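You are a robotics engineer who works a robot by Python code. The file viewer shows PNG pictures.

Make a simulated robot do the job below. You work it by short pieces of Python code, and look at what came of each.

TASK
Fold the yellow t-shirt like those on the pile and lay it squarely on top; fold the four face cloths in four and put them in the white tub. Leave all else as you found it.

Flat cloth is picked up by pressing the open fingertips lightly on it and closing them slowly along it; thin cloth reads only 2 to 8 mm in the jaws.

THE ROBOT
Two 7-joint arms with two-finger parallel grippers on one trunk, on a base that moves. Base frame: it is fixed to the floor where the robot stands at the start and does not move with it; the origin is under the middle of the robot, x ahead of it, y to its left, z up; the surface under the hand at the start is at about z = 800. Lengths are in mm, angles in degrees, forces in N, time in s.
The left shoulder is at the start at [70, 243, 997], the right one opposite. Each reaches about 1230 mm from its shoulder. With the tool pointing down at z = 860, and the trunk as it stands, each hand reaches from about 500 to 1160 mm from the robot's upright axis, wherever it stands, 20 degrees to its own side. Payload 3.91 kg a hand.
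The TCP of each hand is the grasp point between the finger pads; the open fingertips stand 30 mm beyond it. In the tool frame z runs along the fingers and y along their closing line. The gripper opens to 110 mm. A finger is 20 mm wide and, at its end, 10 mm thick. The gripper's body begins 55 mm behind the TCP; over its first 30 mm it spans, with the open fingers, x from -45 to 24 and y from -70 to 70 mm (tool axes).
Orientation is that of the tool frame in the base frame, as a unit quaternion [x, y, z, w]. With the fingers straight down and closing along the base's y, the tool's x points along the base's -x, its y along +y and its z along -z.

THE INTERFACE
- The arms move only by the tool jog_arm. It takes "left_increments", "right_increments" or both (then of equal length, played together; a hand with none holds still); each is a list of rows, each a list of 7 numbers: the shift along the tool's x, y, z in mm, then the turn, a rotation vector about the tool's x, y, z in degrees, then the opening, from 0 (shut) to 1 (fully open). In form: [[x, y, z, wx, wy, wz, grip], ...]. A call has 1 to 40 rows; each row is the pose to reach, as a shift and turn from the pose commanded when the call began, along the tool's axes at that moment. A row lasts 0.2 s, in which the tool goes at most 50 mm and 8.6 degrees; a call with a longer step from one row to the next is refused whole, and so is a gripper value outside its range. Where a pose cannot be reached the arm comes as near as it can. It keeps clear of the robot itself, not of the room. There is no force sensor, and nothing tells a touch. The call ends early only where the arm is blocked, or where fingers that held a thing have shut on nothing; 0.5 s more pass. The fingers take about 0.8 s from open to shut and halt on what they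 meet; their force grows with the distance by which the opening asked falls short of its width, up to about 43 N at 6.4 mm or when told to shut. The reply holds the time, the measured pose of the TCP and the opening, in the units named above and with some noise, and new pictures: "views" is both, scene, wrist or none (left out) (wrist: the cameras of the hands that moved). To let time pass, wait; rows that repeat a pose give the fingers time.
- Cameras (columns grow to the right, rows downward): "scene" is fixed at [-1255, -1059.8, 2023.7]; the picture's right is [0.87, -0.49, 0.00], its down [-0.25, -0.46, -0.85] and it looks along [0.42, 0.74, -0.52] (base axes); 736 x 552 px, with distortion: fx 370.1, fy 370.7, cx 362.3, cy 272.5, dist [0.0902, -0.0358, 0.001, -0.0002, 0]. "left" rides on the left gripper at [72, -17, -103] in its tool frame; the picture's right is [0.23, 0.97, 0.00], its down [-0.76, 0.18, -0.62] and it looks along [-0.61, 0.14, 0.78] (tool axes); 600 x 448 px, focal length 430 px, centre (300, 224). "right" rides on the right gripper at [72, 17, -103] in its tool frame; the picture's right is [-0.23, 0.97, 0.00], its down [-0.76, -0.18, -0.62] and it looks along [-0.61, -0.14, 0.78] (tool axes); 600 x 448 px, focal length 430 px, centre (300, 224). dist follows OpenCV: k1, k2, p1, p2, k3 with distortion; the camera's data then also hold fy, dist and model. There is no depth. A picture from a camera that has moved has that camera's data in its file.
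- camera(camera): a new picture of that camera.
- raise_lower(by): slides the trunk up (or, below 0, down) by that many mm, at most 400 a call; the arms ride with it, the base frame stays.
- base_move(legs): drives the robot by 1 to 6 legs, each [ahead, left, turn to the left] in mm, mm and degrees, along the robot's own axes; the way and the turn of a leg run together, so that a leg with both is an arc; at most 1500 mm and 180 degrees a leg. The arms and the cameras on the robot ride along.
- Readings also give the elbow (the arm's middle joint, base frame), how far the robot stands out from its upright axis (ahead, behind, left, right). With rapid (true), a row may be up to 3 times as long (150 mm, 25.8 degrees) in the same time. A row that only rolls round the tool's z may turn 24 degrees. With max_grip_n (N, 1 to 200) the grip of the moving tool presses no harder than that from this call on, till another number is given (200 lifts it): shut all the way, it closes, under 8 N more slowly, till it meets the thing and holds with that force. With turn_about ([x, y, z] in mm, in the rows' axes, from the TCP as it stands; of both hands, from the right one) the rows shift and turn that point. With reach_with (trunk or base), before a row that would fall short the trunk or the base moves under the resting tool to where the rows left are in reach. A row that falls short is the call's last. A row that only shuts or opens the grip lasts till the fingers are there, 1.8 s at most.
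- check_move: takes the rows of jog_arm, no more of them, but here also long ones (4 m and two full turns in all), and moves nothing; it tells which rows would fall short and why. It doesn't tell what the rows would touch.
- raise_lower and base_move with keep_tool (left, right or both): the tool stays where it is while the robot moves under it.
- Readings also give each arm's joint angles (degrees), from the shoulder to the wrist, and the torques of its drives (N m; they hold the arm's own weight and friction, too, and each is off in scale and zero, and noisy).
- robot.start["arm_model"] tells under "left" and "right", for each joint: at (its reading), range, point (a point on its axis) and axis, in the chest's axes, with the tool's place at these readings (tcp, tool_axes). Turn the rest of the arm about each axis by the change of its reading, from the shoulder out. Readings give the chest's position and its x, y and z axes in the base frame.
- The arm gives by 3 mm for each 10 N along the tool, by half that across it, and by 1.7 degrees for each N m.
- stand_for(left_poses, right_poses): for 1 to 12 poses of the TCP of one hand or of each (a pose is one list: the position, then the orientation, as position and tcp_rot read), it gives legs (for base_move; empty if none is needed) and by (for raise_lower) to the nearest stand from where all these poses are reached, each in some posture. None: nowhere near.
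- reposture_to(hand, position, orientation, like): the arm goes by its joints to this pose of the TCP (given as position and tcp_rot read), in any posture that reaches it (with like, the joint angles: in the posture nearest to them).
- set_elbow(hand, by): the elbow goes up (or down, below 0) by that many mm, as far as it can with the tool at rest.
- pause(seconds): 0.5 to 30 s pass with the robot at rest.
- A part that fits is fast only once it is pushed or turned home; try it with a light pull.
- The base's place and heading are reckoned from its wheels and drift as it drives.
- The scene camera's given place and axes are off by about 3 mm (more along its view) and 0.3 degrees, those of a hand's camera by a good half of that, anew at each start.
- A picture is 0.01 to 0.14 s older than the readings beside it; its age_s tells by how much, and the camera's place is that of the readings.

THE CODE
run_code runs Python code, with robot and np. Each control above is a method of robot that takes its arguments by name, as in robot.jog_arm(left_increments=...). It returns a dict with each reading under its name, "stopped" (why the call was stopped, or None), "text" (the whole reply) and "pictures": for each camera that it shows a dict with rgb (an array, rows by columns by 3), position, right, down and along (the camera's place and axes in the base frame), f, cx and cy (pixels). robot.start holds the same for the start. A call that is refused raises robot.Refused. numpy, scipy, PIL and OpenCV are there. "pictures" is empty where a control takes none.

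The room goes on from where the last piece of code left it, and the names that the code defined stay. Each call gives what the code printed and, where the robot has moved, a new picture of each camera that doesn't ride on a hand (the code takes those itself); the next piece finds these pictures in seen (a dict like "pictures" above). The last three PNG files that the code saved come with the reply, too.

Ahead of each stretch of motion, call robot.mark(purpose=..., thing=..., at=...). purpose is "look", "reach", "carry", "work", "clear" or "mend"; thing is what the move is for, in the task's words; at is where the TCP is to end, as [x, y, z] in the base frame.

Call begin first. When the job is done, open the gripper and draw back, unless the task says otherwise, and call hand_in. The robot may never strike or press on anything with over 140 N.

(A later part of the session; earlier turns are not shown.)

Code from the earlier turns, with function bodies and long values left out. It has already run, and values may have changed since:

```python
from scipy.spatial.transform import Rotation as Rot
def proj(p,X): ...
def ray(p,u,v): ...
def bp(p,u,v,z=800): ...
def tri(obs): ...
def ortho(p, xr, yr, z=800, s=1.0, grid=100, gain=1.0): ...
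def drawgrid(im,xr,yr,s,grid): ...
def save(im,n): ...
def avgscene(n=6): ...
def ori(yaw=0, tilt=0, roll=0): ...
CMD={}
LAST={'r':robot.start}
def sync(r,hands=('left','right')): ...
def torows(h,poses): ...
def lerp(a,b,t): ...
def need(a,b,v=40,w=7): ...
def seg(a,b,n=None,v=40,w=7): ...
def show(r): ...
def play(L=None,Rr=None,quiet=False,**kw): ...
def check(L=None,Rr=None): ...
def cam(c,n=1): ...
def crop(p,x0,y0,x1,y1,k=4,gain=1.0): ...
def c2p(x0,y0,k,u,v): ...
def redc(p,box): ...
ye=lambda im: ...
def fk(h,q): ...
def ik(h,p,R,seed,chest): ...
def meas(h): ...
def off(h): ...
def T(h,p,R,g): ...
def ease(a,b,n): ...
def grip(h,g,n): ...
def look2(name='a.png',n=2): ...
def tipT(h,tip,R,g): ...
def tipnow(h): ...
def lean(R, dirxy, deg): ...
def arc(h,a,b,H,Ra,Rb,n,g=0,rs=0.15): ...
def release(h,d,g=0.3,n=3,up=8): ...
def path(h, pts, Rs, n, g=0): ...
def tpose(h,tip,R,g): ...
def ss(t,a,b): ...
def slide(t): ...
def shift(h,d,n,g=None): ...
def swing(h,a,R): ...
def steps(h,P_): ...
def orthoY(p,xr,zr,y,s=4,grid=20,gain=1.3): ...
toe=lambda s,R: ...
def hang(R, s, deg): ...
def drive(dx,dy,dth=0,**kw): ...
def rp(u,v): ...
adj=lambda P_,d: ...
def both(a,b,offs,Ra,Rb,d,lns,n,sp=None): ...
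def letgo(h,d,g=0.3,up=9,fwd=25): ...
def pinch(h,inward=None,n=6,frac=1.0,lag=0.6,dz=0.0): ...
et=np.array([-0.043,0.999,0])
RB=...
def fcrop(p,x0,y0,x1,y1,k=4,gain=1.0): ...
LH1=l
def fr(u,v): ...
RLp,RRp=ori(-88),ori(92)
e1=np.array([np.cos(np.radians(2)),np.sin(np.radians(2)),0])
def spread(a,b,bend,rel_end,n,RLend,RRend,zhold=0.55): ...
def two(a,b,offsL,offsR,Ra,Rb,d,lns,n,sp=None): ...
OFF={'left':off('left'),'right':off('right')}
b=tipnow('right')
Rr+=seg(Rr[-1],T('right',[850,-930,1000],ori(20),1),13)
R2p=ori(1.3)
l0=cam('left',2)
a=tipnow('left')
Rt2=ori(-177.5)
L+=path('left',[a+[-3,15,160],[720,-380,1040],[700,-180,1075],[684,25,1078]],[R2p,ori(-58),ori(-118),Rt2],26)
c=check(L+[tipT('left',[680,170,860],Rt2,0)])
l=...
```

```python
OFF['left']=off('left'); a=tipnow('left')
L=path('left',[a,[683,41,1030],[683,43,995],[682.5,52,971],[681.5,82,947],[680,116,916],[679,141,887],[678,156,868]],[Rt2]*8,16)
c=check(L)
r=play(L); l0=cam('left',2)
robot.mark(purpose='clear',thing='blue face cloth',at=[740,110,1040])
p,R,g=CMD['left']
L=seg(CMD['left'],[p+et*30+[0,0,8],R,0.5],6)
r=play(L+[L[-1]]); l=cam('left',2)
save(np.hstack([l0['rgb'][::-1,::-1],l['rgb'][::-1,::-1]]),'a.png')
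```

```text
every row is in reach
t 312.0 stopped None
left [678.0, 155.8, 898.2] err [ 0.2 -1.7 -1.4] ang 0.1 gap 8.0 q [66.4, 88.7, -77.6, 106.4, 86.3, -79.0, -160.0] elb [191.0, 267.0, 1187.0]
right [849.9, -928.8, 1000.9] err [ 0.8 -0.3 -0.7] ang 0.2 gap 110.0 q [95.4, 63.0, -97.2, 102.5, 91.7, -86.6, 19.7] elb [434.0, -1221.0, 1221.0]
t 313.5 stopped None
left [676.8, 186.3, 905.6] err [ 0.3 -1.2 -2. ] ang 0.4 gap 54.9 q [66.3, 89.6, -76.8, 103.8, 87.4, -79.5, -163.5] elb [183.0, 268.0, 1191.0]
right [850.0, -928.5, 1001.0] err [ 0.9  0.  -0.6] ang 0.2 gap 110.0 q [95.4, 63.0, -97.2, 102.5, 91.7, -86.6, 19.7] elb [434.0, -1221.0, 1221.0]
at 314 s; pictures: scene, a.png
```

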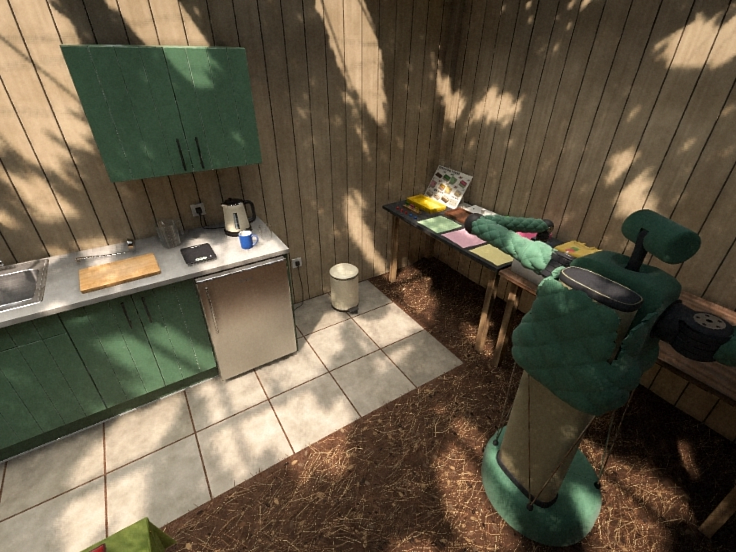

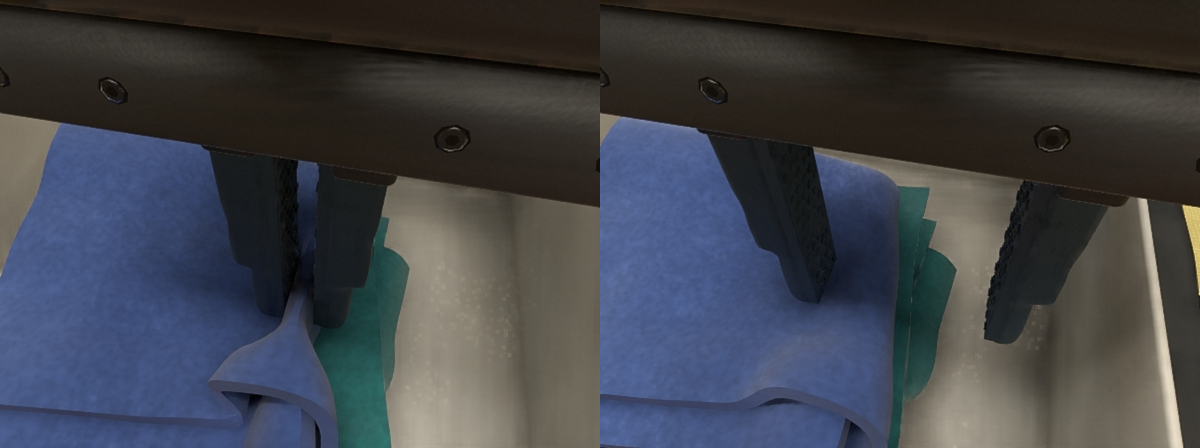

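```python
p,R,g=CMD['left']
L=seg(CMD['left'],[p+[0,-12,70],R,0.7],3); L+=seg(L[-1],T('left',[745,125,1050],ori(-168,6),1),4)
r=play(L); l=cam('left',4); LT4=l; save(fcrop(l,100,170,500,448,3,1.2),'a.png')
save(ortho(l,(520,820),(-40,280),z=865,s=2.5,gain=1.2,grid=20),'c.png')
```

```text
t 315.4 stopped None
left [745.4, 125.5, 1049.5] err [ 0.6 -1.  -2.1] ang 0.3 gap 109.8 q [79.0, 83.7, -73.2, 105.0, 87.1, -90.4, -147.8] elb [238.0, 261.0, 1193.0]
right [850.5, -928.4, 1000.5] err [ 1.4  0.1 -1.1] ang 0.2 gap 110.0 q [95.3, 63.1, -97.2, 102.6, 91.6, -86.5, 19.8] elb [434.0, -1221.0, 1222.0]
at 315 s; pictures: scene, a.png, c.png
```

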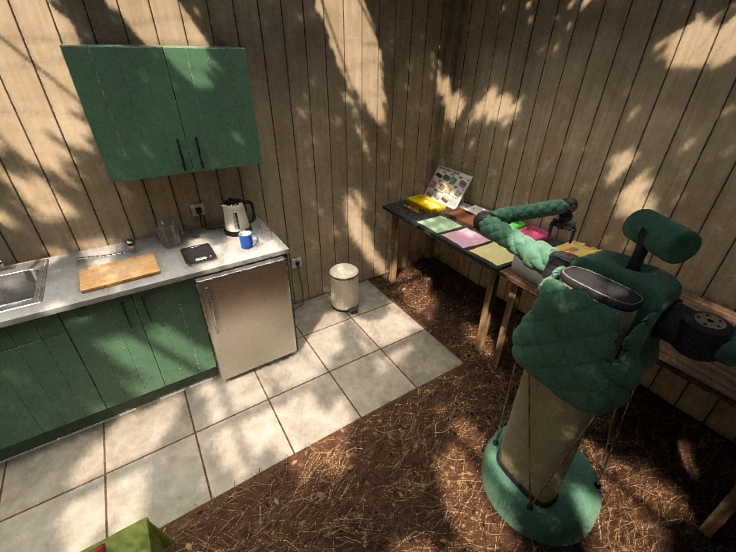

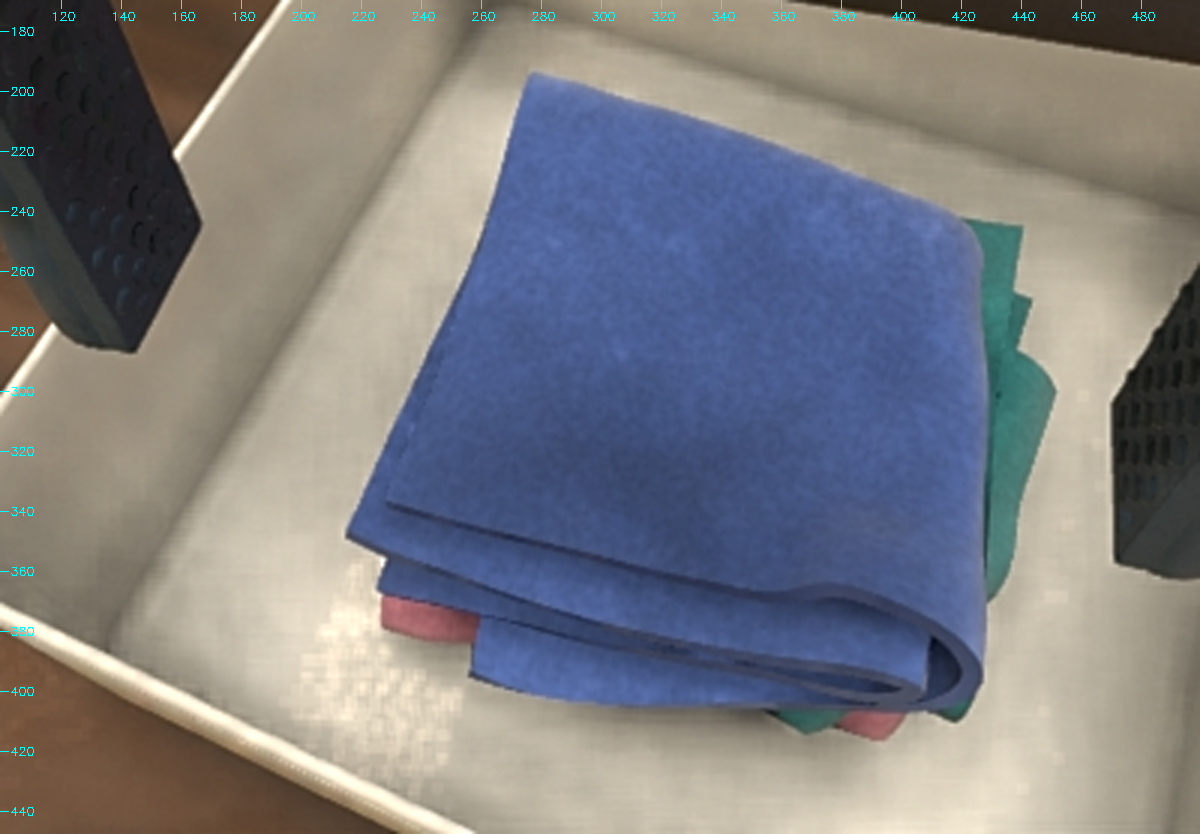

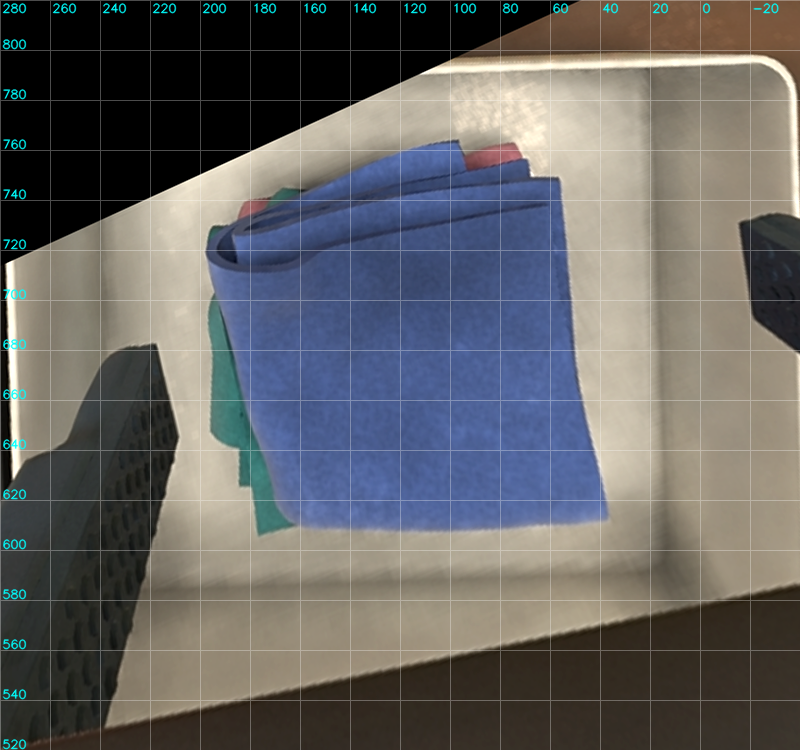

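```python
RB2=cam('right',5)
save(fcrop(RB2,170,120,480,350,4,1.4),'a.png'); save(fcrop(RB,100,180,400,400,4,1.4),'b.png'); save(fcrop(LH1,315,325,445,435,8,1.3),'c.png')
```

```text
at 315 s; pictures: a.png, b.png, c.png
```

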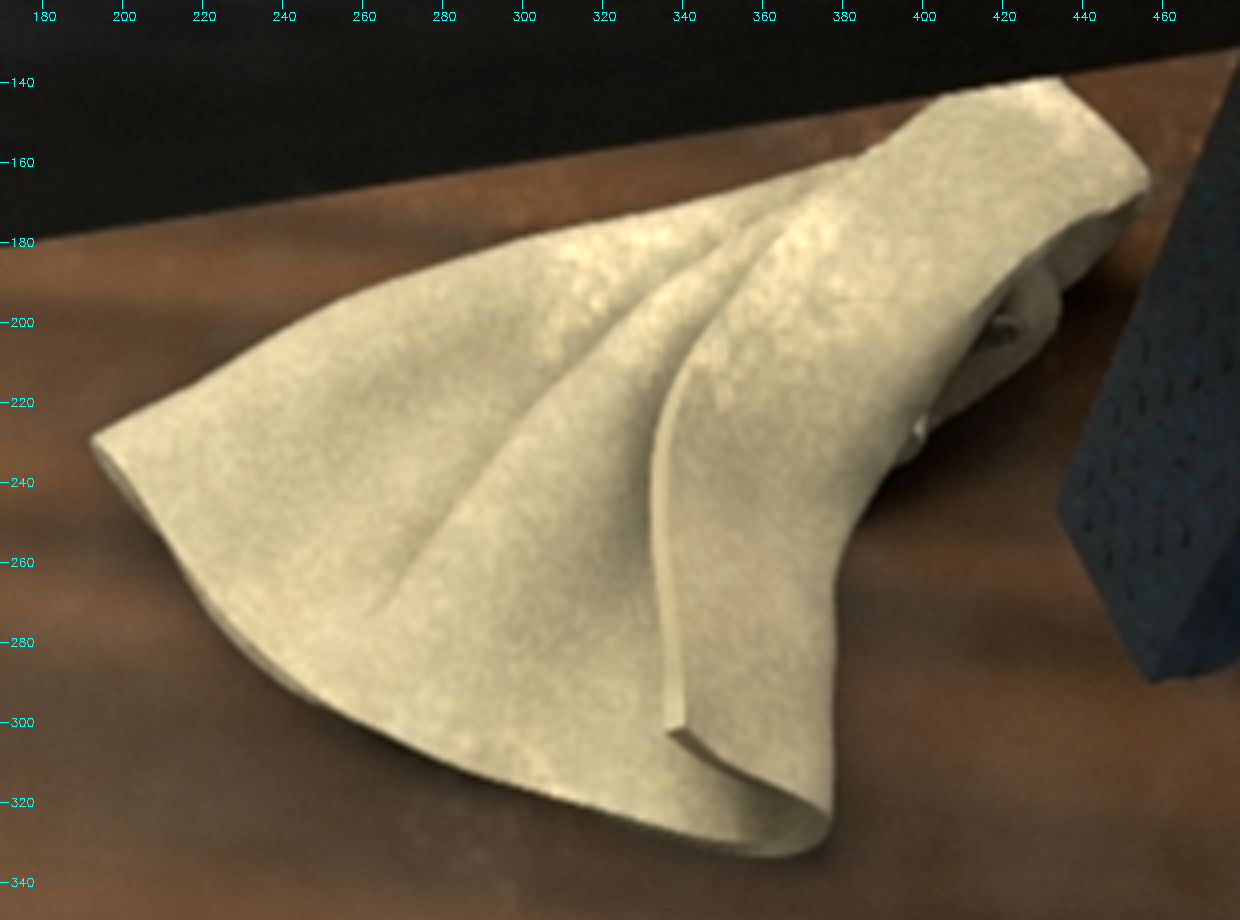

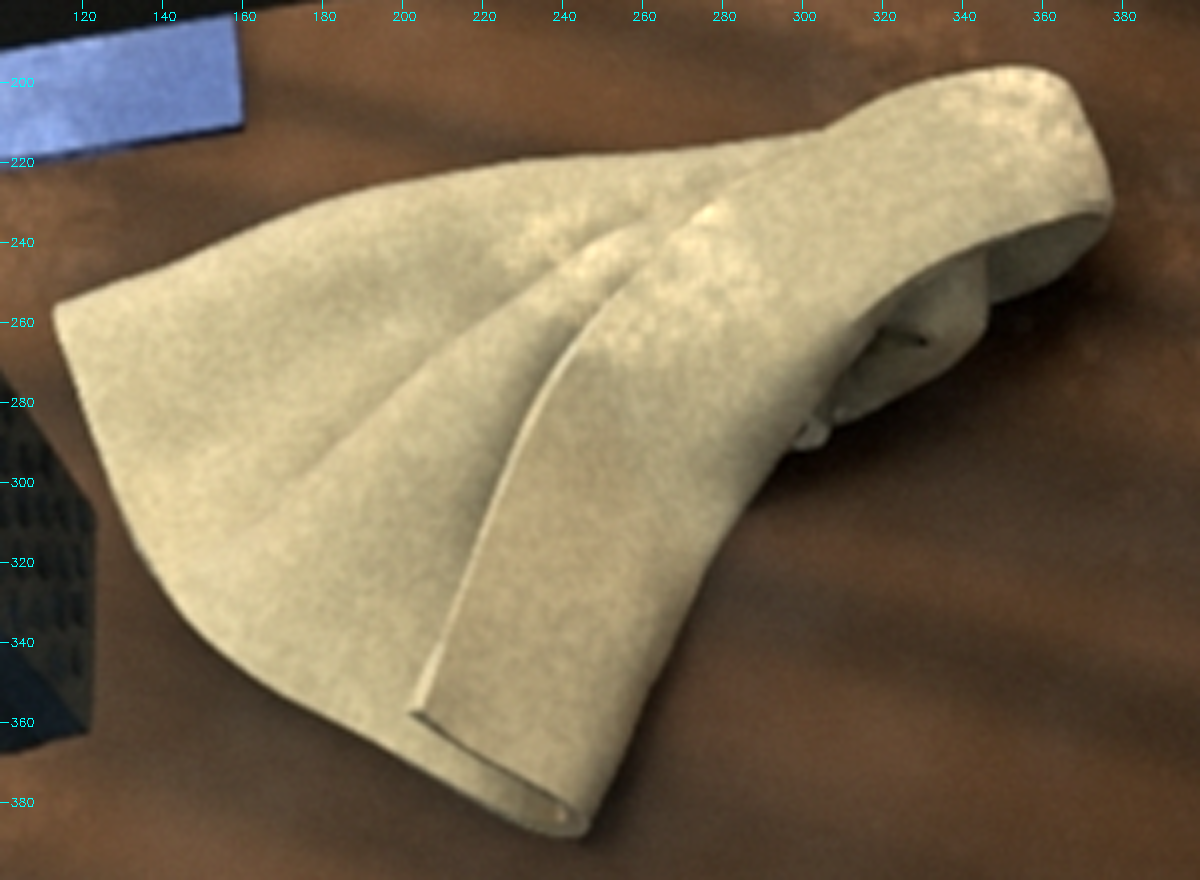

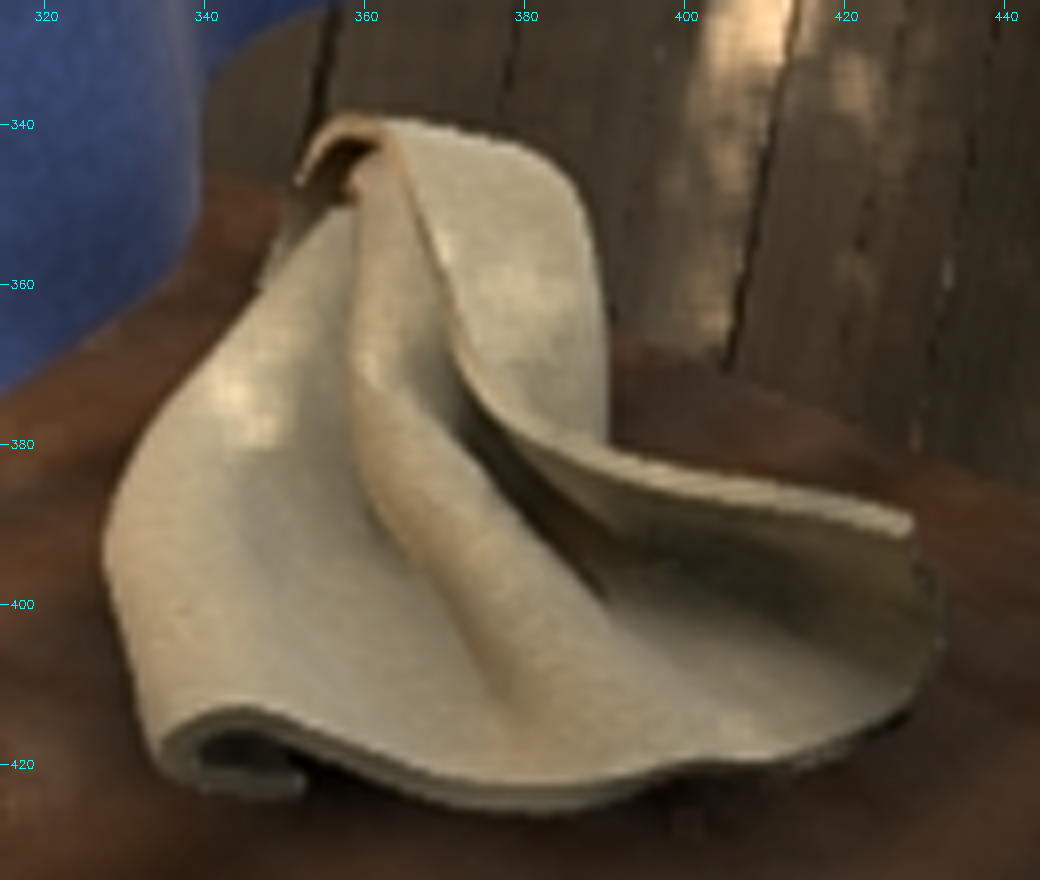

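```python
E,res=tri([(RB2,*fr(338,302)),(RB,*fr(203,357)),(LH1,*fr(428,389.5))]); print('E',E,res)
def on_curve(p1,uv,p2,curve,ts):
    d=ray(p1,*fr(*uv)); curve=np.array(curve,float); best=None
    cs=np.concatenate([np.linspace(curve[i],curve[i+1],30) for i in range(len(curve)-1)])
    for t in ts:
        X=p1['position']+d*t; q=np.array([599,447])-proj(p2,X); e=np.linalg.norm(cs-q,axis=1).min()
        if best is None or e<best[0]: best=(round(e,1),X.round(1))
    return best
edgeL=[(428,389.5),(410,386),(395,383),(382,380),(374,374),(370,362),(365,345)]
for uv in [(337,285),(335,265),(334,245),(337,222)]: print('edge',uv,on_curve(RB2,uv,LH1,edgeL,np.arange(220,400,0.5)))
nearR=[(203,357),(215,365),(230,373),(240,379),(245,385)]
for uv in [(345,308),(355,313),(367,318),(376,324)]: print('near',uv,on_curve(RB2,uv,RB,nearR,np.arange(240,360,0.5)))
nearL=[(428,390),(430,396),(432,403),(431,409),(426,414),(415,418)]
for uv in [(345,308),(355,313),(367,318),(376,324),(365,332)]: print('nearL',uv,on_curve(RB2,uv,LH1,nearL,np.arange(240,360,0.5)))
```

```text
E [ 914.66689493 -947.49462047  849.01374992] [array([-1.5,  0.4]), array([ 1.6, -1.2]), array([0.6, 0.1])]
edge (337, 285) (np.float64(0.2), array([ 928.5, -945.1,  846.7]))
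edge (335, 265) (np.float64(0.0), array([ 946.8, -942.7,  843.3]))
edge (334, 245) (np.float64(0.1), array([ 967. , -940.8,  839.6]))
edge (337, 222) (np.float64(0.1), array([ 991.2, -941.6,  837.5]))
near (345, 308) (np.float64(0.1), array([ 917.6, -952. ,  835.6]))
near (355, 313) (np.float64(0.1), array([ 917.6, -959.4,  829.9]))
near (367, 318) (np.float64(0.2), array([ 916.8, -968.3,  825.9]))
near (376, 324) (np.float64(0.1), array([ 914.8, -975. ,  822.3]))
nearL (345, 308) (np.float64(0.1), array([ 913.1, -951.6,  844. ]))
nearL (355, 313) (np.float64(0.1), array([ 913.4, -958.8,  837.9]))
nearL (367, 318) (np.float64(0.1), array([ 914.3, -967.7,  830.7]))
nearL (376, 324) (np.float64(0.1), array([ 932.2, -979.7,  787.1]))
nearL (365, 332) (np.float64(0.0), array([ 910.5, -968.1,  816.6]))
at 315 s; pictures: none, as the robot has not moved
```

```python
robot.mark(purpose='reach',thing='beige face cloth, raised corner',at=[929,-941,857])
OFF={'left':off('left'),'right':off('right')}
RE=lean(ori(6),[-np.sin(np.radians(6)),np.cos(np.radians(6))],37); zE=RE.apply([0,0,1])
Eg=np.array([930,-945.3,846.])
a=tipnow('left')
RV=ori(-60,-48)
L=path('left',[a,[790,-150,1045],[800,-330,1060],np.array([790,-420,1090])+RV.apply([0,0,30])],[CMD['left'][1],ori(-122,-8),ori(-85,-28),RV],20,g=1)
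Rr=seg(CMD['right'],tipT('right',Eg-zE*35,RE,28/110),14)
print(steps('left',L),steps('right',Rr)); c=check(L,Rr)
if 'every row is in reach' in c:
    r=play(L,Rr); l,rr=look2(n=3); RE1=rr
    save(fcrop(rr,120,130,480,448,3,1.5),'b.png'); print([599,447]-proj(rr,E))
```

```text
(np.float64(28.68529898708272), np.float64(8.30115807448358)) (np.float64(9.229342483164249), np.float64(2.8195148917986756))
every row is in reach
t 320.4 stopped None
left [791.3, -420.3, 1090.3] err [ 1.9 -1.3 -1.8] ang 0.1 gap 109.8 q [75.1, 53.0, -69.3, 123.2, 79.6, -54.3, 9.2] elb [490.0, 141.0, 1121.0]
right [926.0, -908.5, 897.9] err [ 1.5 -2.  -1.1] ang 0.1 gap 27.7 q [93.0, 46.3, -109.5, 94.0, 63.4, -97.9, 44.2] elb [555.0, -1122.0, 1208.0]
[309.5777541  365.89570917]
at 320 s; pictures: scene, a.png, b.png
```

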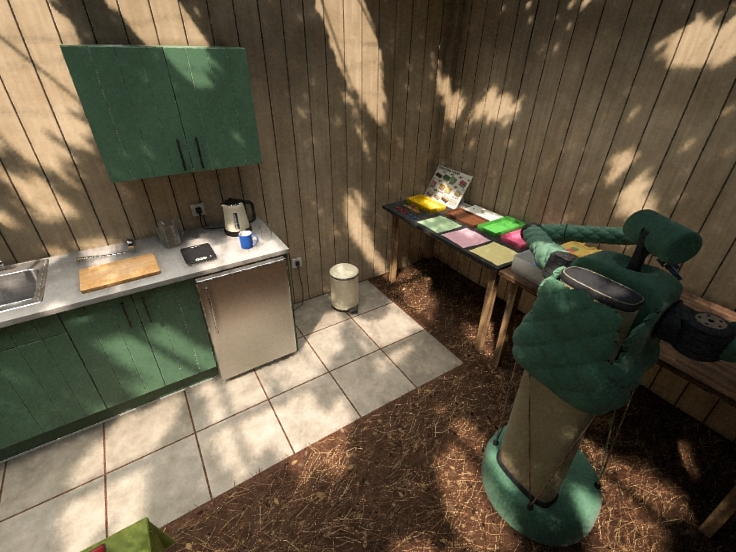

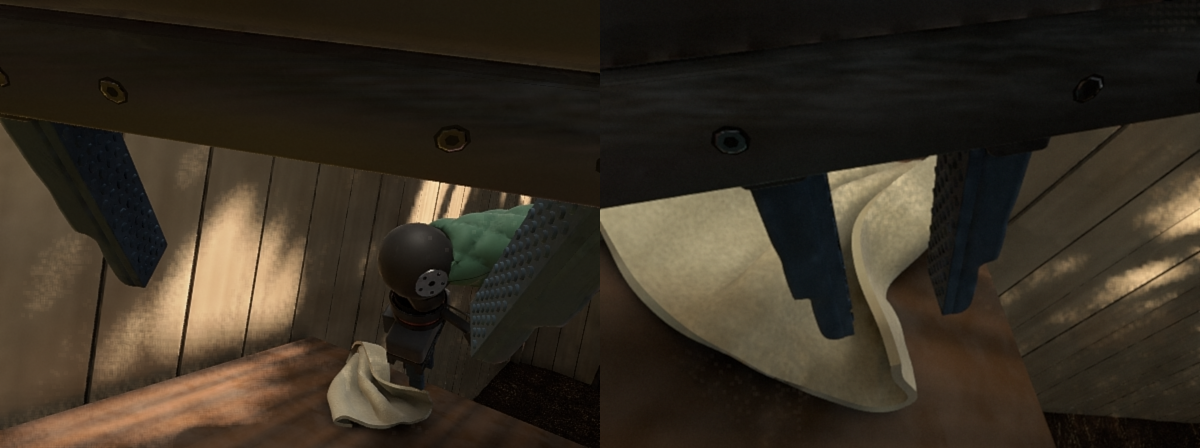

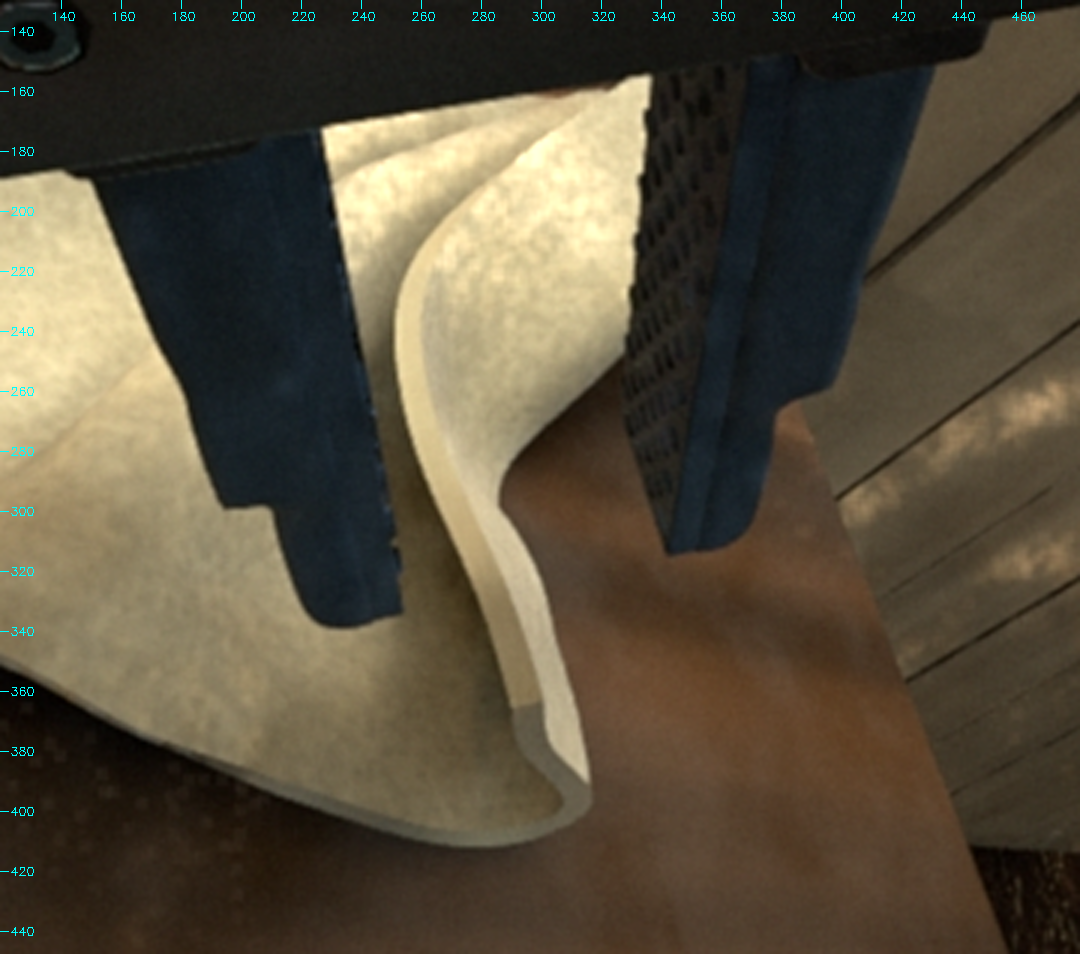

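```python
d=ray(rr,*fr(295,365)); t=(E-rr['position'])@d; E2=rr['position']+d*t; print(E2,E2-E)
OFF['right']=off('right')
Eg2=Eg+(E2-E)+RE.apply([0,1,0])*-1.5
Rr=path('right',[tipnow('right'),Eg2-zE*12,Eg2+zE*19],[RE]*3,5,g=26/110)
r=play(None,Rr); r0=cam('right',2)
p,R,g=CMD['right']
r=play(None,seg(CMD['right'],[p+zE*1,R,0],3)+[[p+zE*1.5,R,0]]); rr=cam('right',2)
save(np.hstack([r0['rgb'][::-1,::-1],rr['rgb'][::-1,::-1]]),'a.png')
```

```text
[ 915.76048745 -942.94953539  845.88777963] [ 1.09359252  4.54508508 -3.1259703 ]
t 322.0 stopped None
left [791.1, -420.2, 1090.4] err [ 1.7 -1.2 -1.7] ang 0.1 gap 109.8 q [75.0, 53.0, -69.4, 123.2, 79.4, -54.2, 9.2] elb [490.0, 141.0, 1122.0]
right [930.2, -935.4, 851.9] err [ 1.1 -2.  -1.8] ang 0.1 gap 27.7 q [90.3, 46.8, -111.0, 91.3, 61.3, -93.7, 43.5] elb [552.0, -1125.0, 1190.0]
t 324.0 stopped None
left [791.2, -420.4, 1090.4] err [ 1.8 -1.4 -1.7] ang 0.1 gap 109.8 q [75.0, 53.0, -69.4, 123.2, 79.4, -54.2, 9.2] elb [490.0, 141.0, 1122.0]
right [931.0, -936.6, 851.0] err [ 1.8 -2.3 -1.5] ang 0.3 gap 2.9 q [90.2, 46.8, -110.9, 91.0, 61.4, -93.7, 43.1] elb [552.0, -1125.0, 1189.0]
at 324 s; pictures: scene, a.png
```

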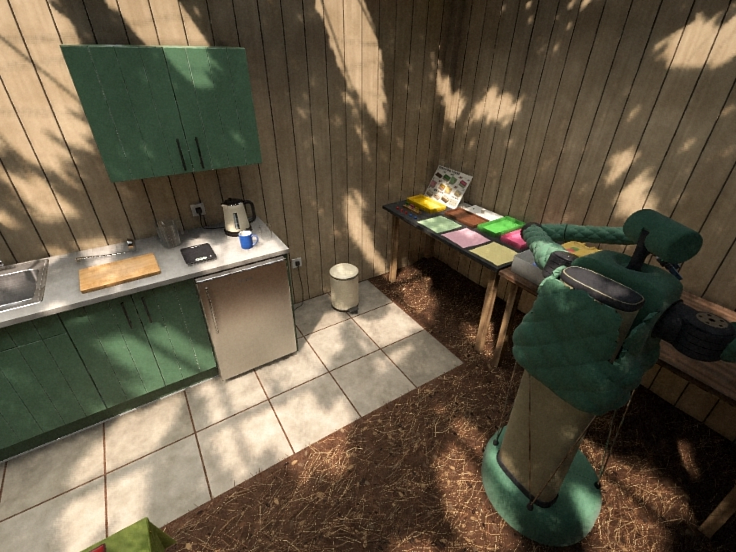

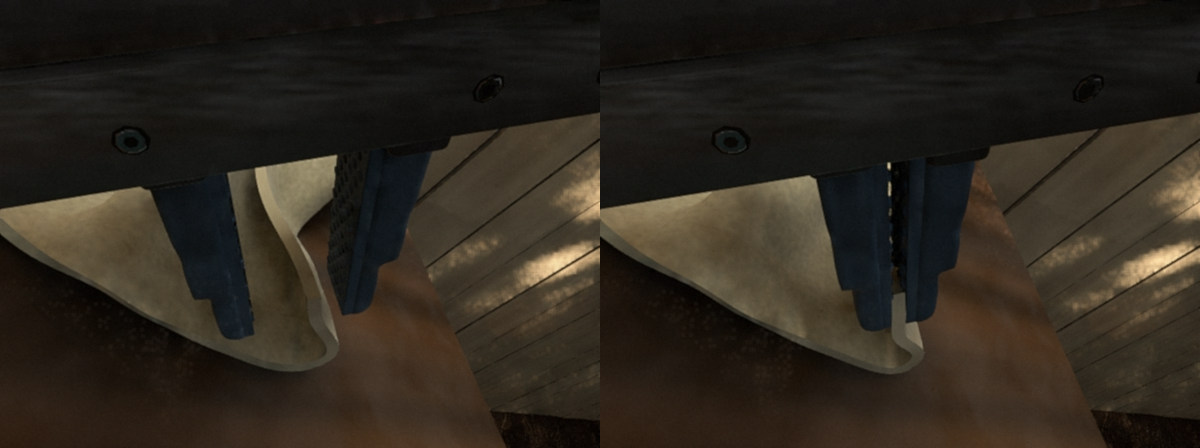

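```python
robot.mark(purpose='work',thing='beige face cloth, shake out by a corner',at=[950,-700,1240])
OFF['right']=off('right'); b=tipnow('right')
Rr=path('right',[b,[945,-930,930],[960,-880,1070],[960,-790,1185],[950,-705,1210]],[RE,lean(ori(15),[0,1],18),ori(45),ori(78),ori(100)],20)
print(steps('right',Rr)); c=check(None,Rr)
if 'every row is in reach' in c:
    r=play(None,Rr); r=robot.pause(seconds=1.0); LAST['r']=r; l,rr=look2(n=5); LH1=l; RH1=rr; A1=tipnow('right')
    save(fcrop(l,220,150,480,448,4,1.5),'b.png')
```

```text
(np.float64(26.559368050047517), np.float64(6.059634674267101))
every row is in reach
t 328.5 stopped None
left [791.3, -418.9, 1090.2] err [ 1.9  0.1 -1.9] ang 0.1 gap 109.8 q [75.1, 53.0, -69.3, 123.3, 79.5, -54.3, 9.2] elb [490.0, 141.0, 1122.0]
right [949.0, -702.8, 1239.8] err [ 0.8 -0.1 -1.7] ang 0.3 gap 2.7 q [105.7, 37.0, -88.0, 84.6, 101.2, -102.3, -50.5] elb [592.0, -1050.0, 1324.0]
at 330 s; pictures: scene, a.png, b.png
```

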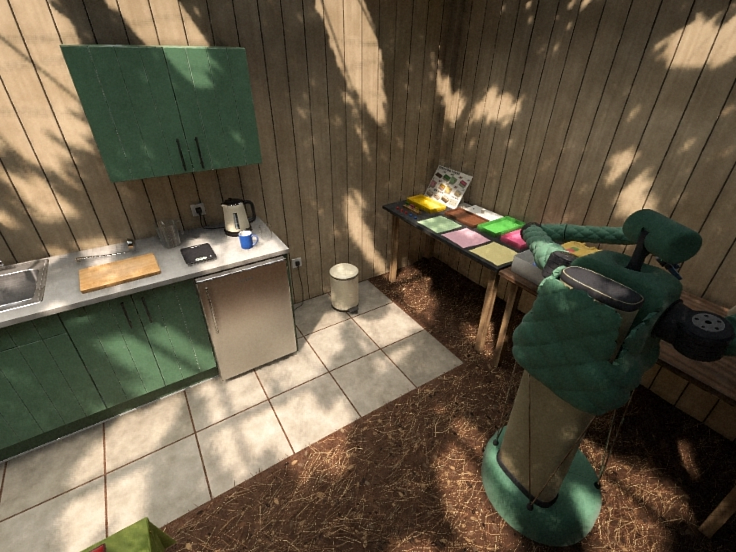

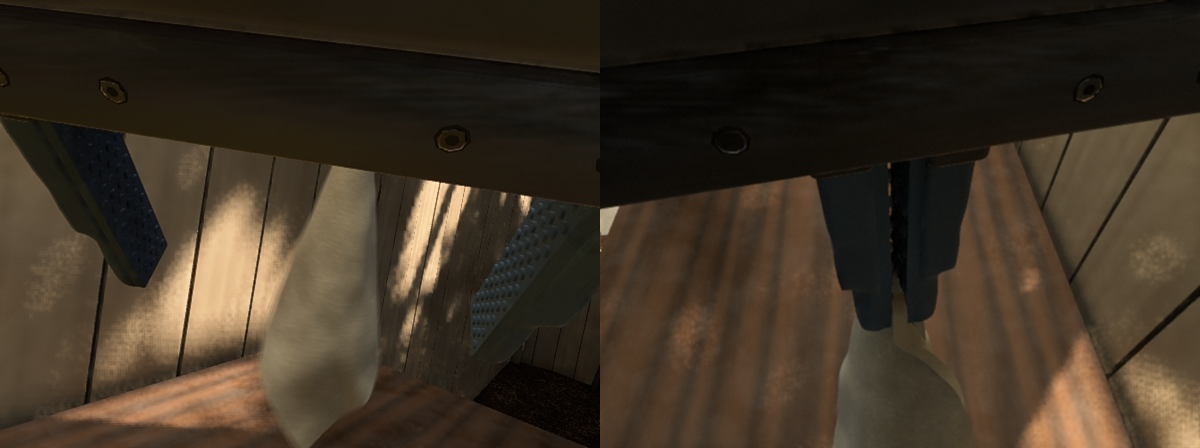

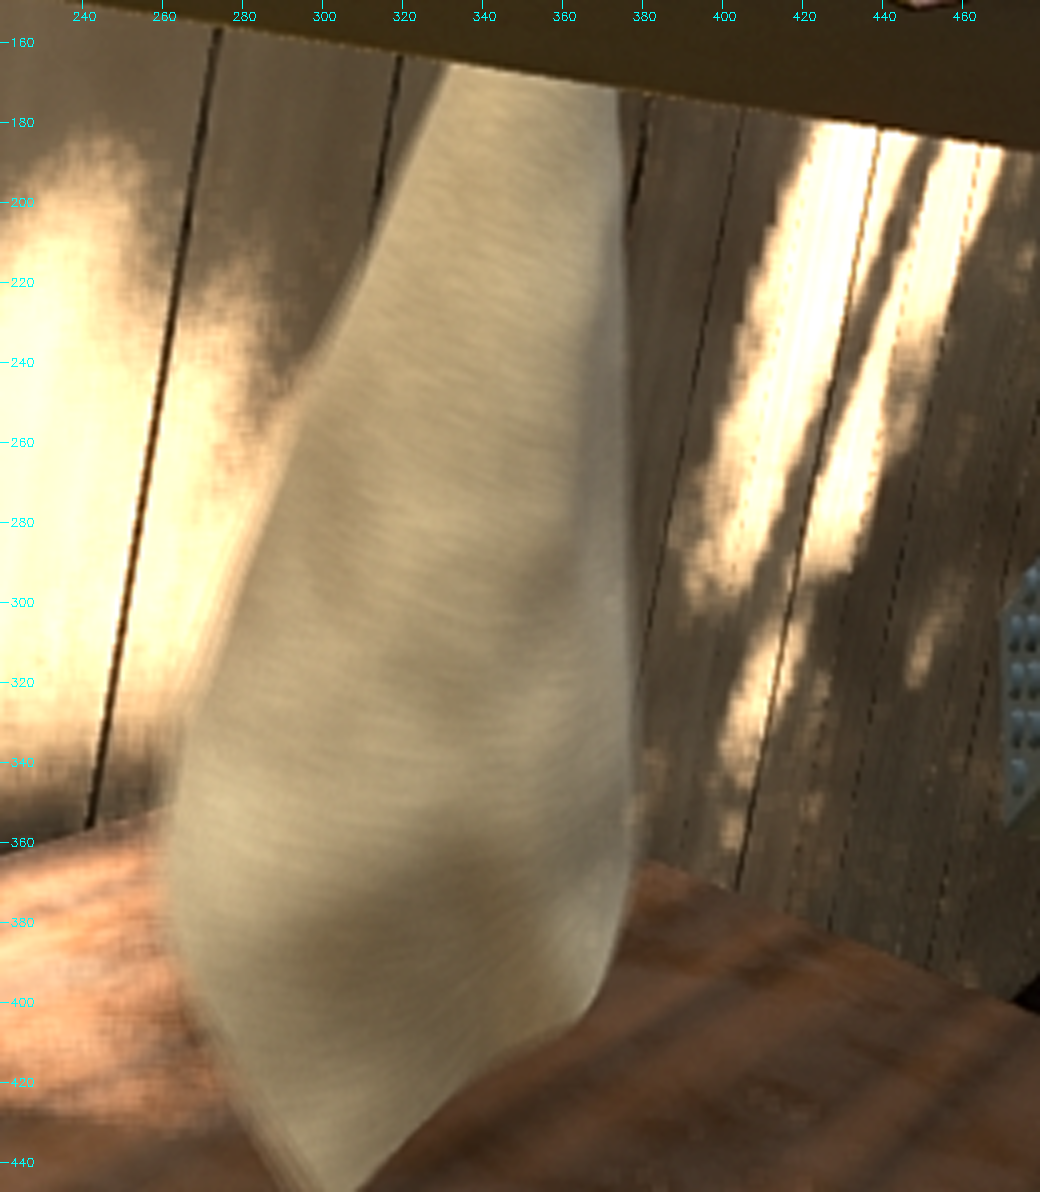

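```python
p,R,g=CMD['right']; n=16
Rr=[[p,ori(100-140*ss((i+1)/n,0,1)),0] for i in range(n)]
print(steps('right',Rr)); c=check(None,Rr)
if 'every row is in reach' in c:
    r=play(None,Rr); r=robot.pause(seconds=1.5); LAST['r']=r; l,rr=look2(n=3); LH1=l; RH1=rr; A1=tipnow('right')
    save(fcrop(l,220,150,480,448,4,1.5),'b.png')
```

```text
(np.float64(0.0), np.float64(13.056640625000009))
every row is in reach
t 337.2 stopped None
left [791.1, -419.3, 1090.4] err [ 1.7 -0.3 -1.7] ang 0.1 gap 109.8 q [75.1, 53.0, -69.3, 123.3, 79.5, -54.3, 9.2] elb [490.0, 141.0, 1122.0]
right [949.7, -703.3, 1239.9] err [ 1.5 -0.6 -1.6] ang 0.3 gap 2.7 q [111.3, 36.7, -96.8, 84.5, 106.0, -97.6, 88.3] elb [581.0, -1048.0, 1362.0]
at 339 s; pictures: scene, a.png, b.png
```

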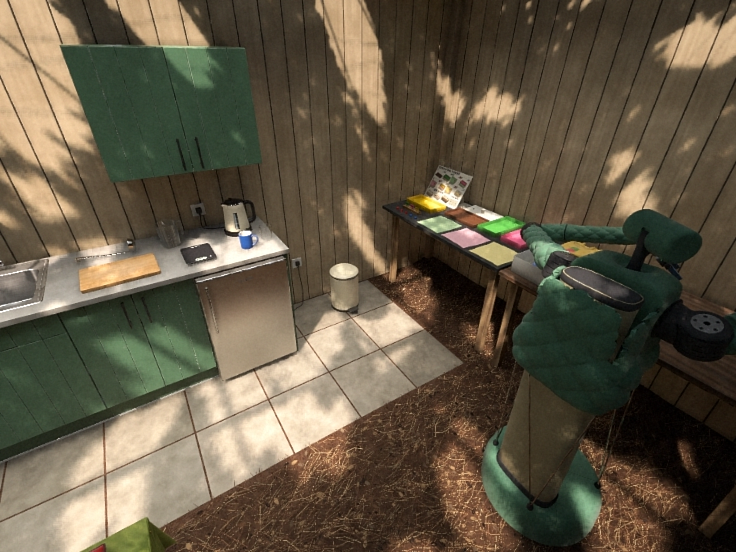

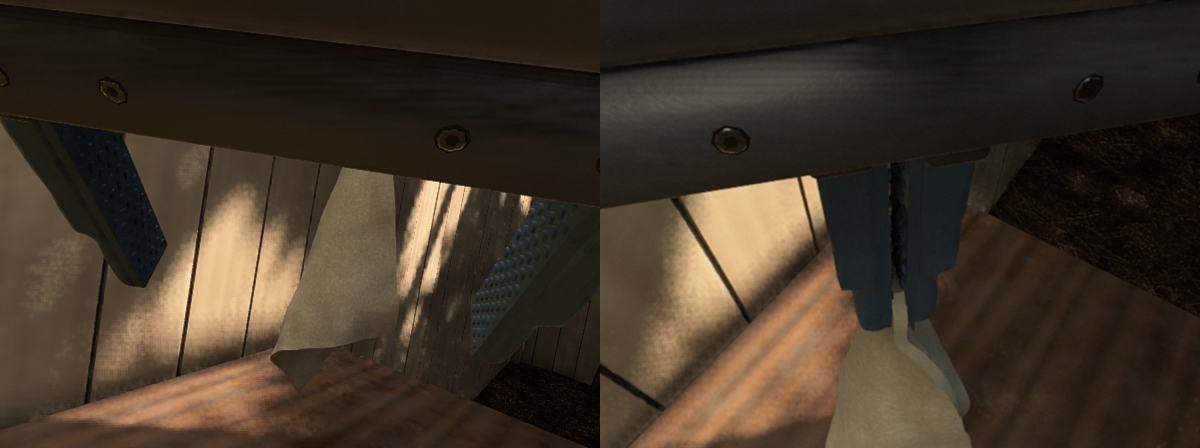

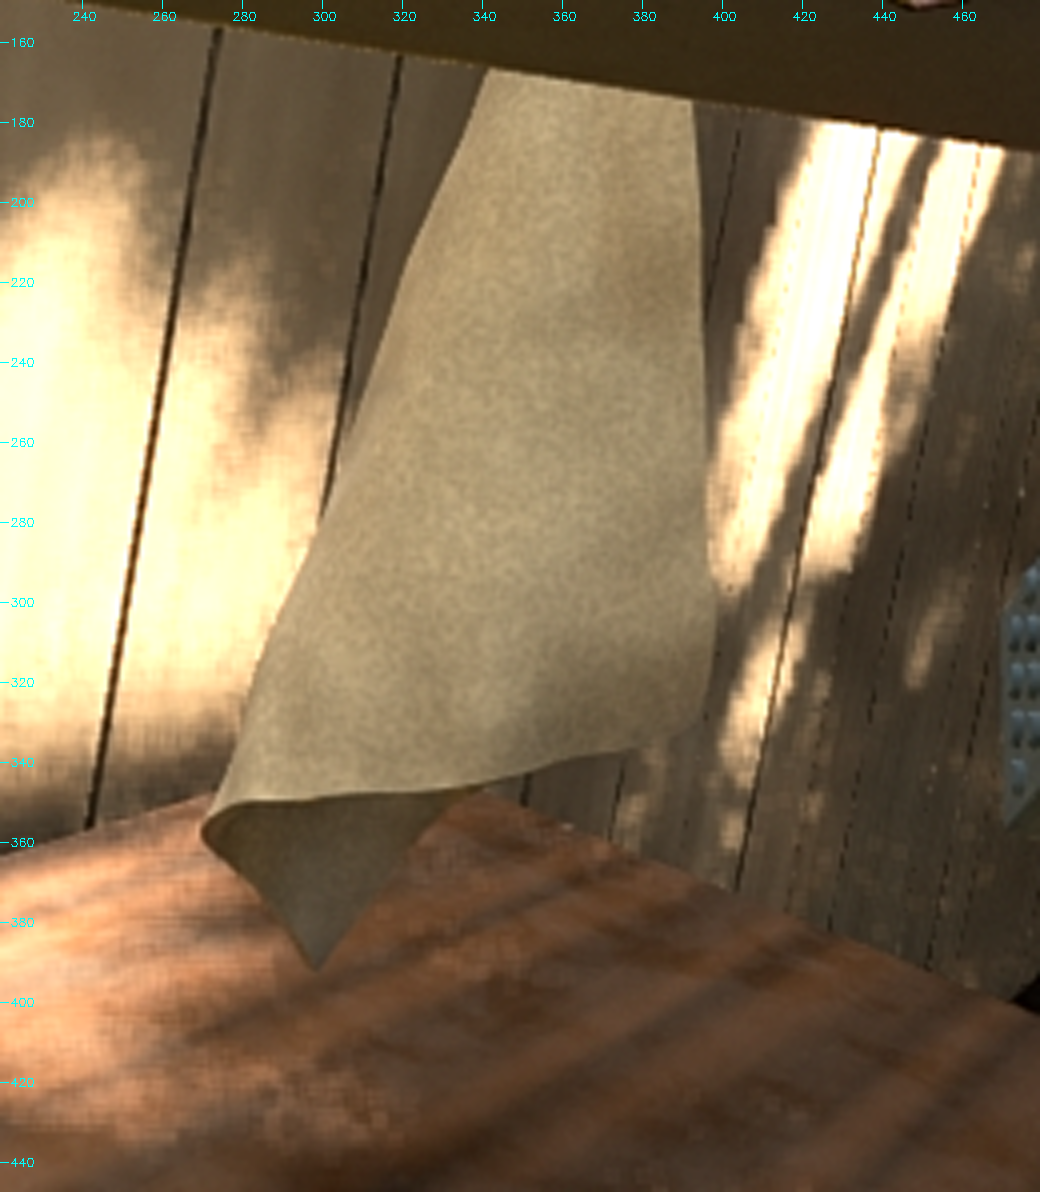

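```python
d=ray(l,*fr(395,331))
for t in range(400,520,15):
    X=l['position']+d*t; print(t,X.round(),round(np.linalg.norm(X-A1)))
OFF={'left':off('left'),'right':off('right')}
RG=ori(12,-72)
a=tipnow('left')
L=path('left',[a,[770,-600,1050],[775,-735,1020]],[CMD['left'][1],ori(-18,-62),RG],13,g=0.4)
for i,p in enumerate(L): p[2]=1-0.6*min(1,(i+1)/8)
print(steps('left',L)); c=check(L)
robot.mark(purpose='reach',thing='beige face cloth, second corner',at=[870,-720,1000])
if 'every row is in reach' in c:
    r=play(L); l=cam('left',4); LH2=l; A2=tipnow('right')
    save(fcrop(l,120,130,480,448,3,1.5),'a.png')
```

```text
400 [ 864. -675. 1000.] 228
415 [ 870. -689.  996.] 229
430 [ 876. -702.  992.] 230
445 [ 881. -715.  988.] 233
460 [ 887. -729.  984.] 236
475 [ 893. -742.  980.] 240
490 [ 898. -755.  976.] 245
505 [ 904. -768.  972.] 251
(np.float64(26.29192721898082), np.float64(6.234874698679532))
every row is in reach
t 343.3 stopped None
left [746.4, -741.9, 1029.3] err [ 1.1 -1.4 -1.8] ang 0.2 gap 43.9 q [55.9, -1.0, -74.4, 110.1, -20.9, -116.1, 71.1] elb [602.0, -315.0, 906.0]
right [949.4, -705.8, 1239.7] err [ 1.2 -3.1 -1.8] ang 0.2 gap 2.7 q [111.4, 36.5, -96.8, 84.5, 106.0, -97.6, 88.4] elb [582.0, -1047.0, 1363.0]
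at 344 s; pictures: scene, a.png
```

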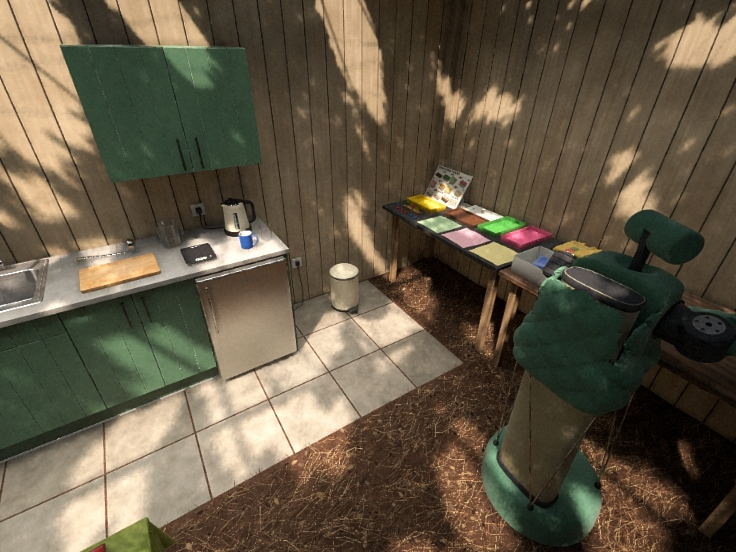

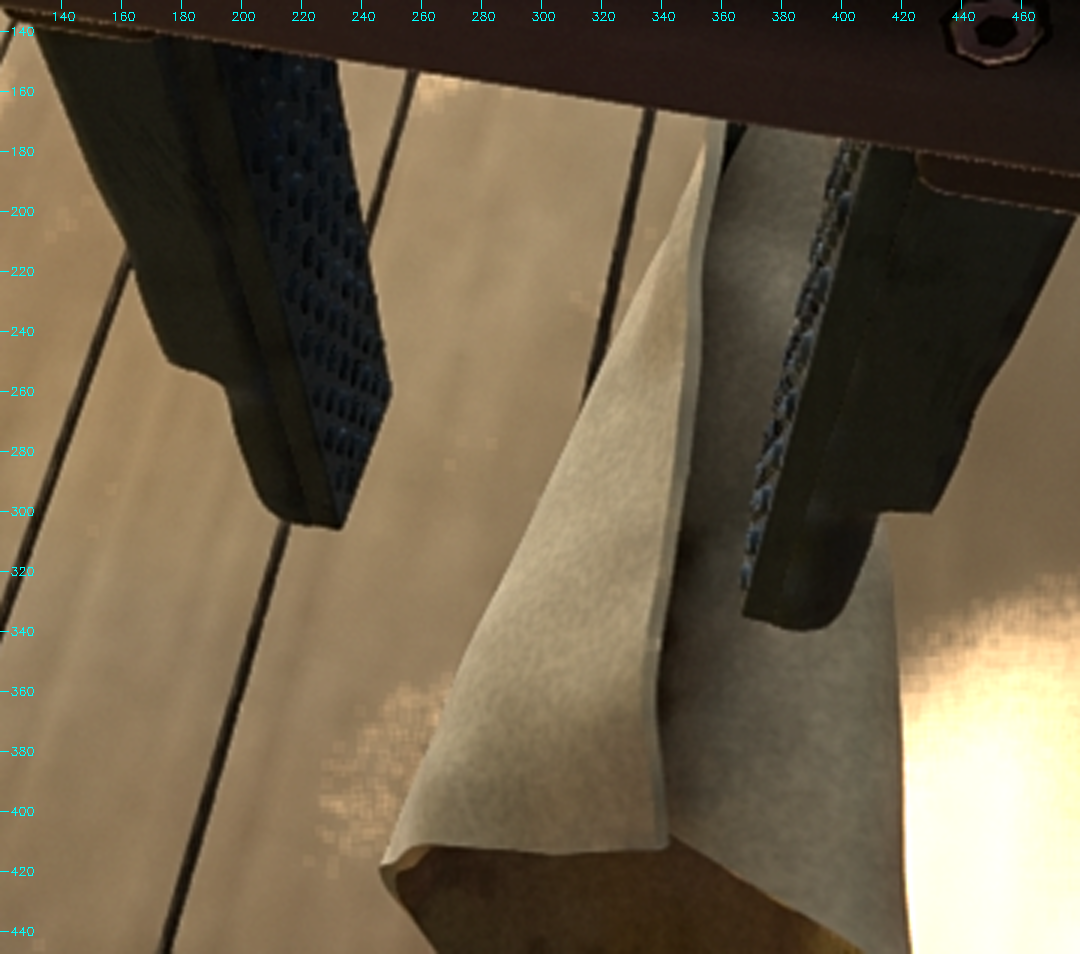

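```python
LH1s=dict(LH1); LH1s['position']=LH1['position']+(A2-A1)
F,res=tri([(LH1s,*fr(395,331)),(LH2,*fr(341,412))]); print('F',F,res,np.linalg.norm(F-A2))
botL=[(395,331),(380,336),(360,340),(340,346),(320,347),(300,348),(280,350),(272,355)]
for uv in [(325,413),(305,414),(285,412),(265,412)]: print('bot',uv,on_curve(LH2,uv,LH1s,botL,np.arange(200,400,0.5)))
edL=[(395,331),(398,305),(397,280),(395,240),(393,180)]
for uv in [(339,380),(338,350),(344,320),(350,270)]: print('edge',uv,on_curve(LH2,uv,LH1s,edL,np.arange(200,400,0.5)))
```

```text
F [ 889.62929879 -737.59870231  981.61365056] [array([ 0. , -0.1]), array([-0.1,  0.1])] 237.89843201842214
bot (325, 413) (np.float64(0.3), array([ 893.9, -727.9,  978.8]))
bot (305, 414) (np.float64(0.2), array([ 899.9, -714.9,  975.3]))
bot (285, 412) (np.float64(0.2), array([ 905.6, -700.8,  973.1]))
bot (265, 412) (np.float64(0.2), array([ 911.6, -686.1,  969.8]))
edge (339, 380) (np.float64(0.2), array([ 888.8, -733.5,  997.8]))
edge (338, 350) (np.float64(0.1), array([ 889.2, -729.8, 1014. ]))
edge (344, 320) (np.float64(0.2), array([ 893.6, -729.2, 1032.5]))
edge (350, 270) (np.float64(0.3), array([ 900.4, -725.8, 1066.1]))
at 344 s; pictures: none, as the robot has not moved
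```

```python
p,R,g=CMD['right']; n=10
Rr=[[p,ori(-40-60*ss((i+1)/n,0,1)),0] for i in range(n)]
Rz60=Rot.from_euler('z',-60,degrees=True)
F2=A2+Rz60.apply(F-A2); up=Rz60.apply([0.0,0.23,0.97]); print(F2,up)
RG=ori(5,-74); zt=RG.apply([0,0,1]); OFF['left']=off('left')
L=seg(CMD['left'],tipT('left',F2+up*16-zt*55,RG,32/110),n)
c=check(L,Rr)
if 'every row is in reach' in c:
    r=play(L,Rr); r=robot.pause(seconds=1.0); LAST['r']=r; l=cam('left',2); l=cam('left',3); LH3=l; A3=tipnow('right')
    save(fcrop(l,120,130,480,448,3,1.5),'a.png'); print([599,447]-proj(l,F2))
```

```text
[ 891.96885949 -670.02094811  981.61365056] [0.19918584 0.115      0.97      ]
every row is in reach
t 346.7 stopped None
left [813.7, -675.4, 1020.5] err [ 1.  -1.5 -1.8] ang 0.3 gap 31.9 q [55.9, 9.0, -71.3, 112.6, -16.3, -101.8, 70.0] elb [601.0, -220.0, 906.0]
right [949.1, -703.4, 1240.2] err [ 0.9 -0.7 -1.3] ang 0.1 gap 2.7 q [114.3, 36.2, -101.0, 84.6, 108.4, -95.3, 147.9] elb [576.0, -1044.0, 1381.0]
[290.07917406 391.16892777]
at 348 s; pictures: scene, a.png
```

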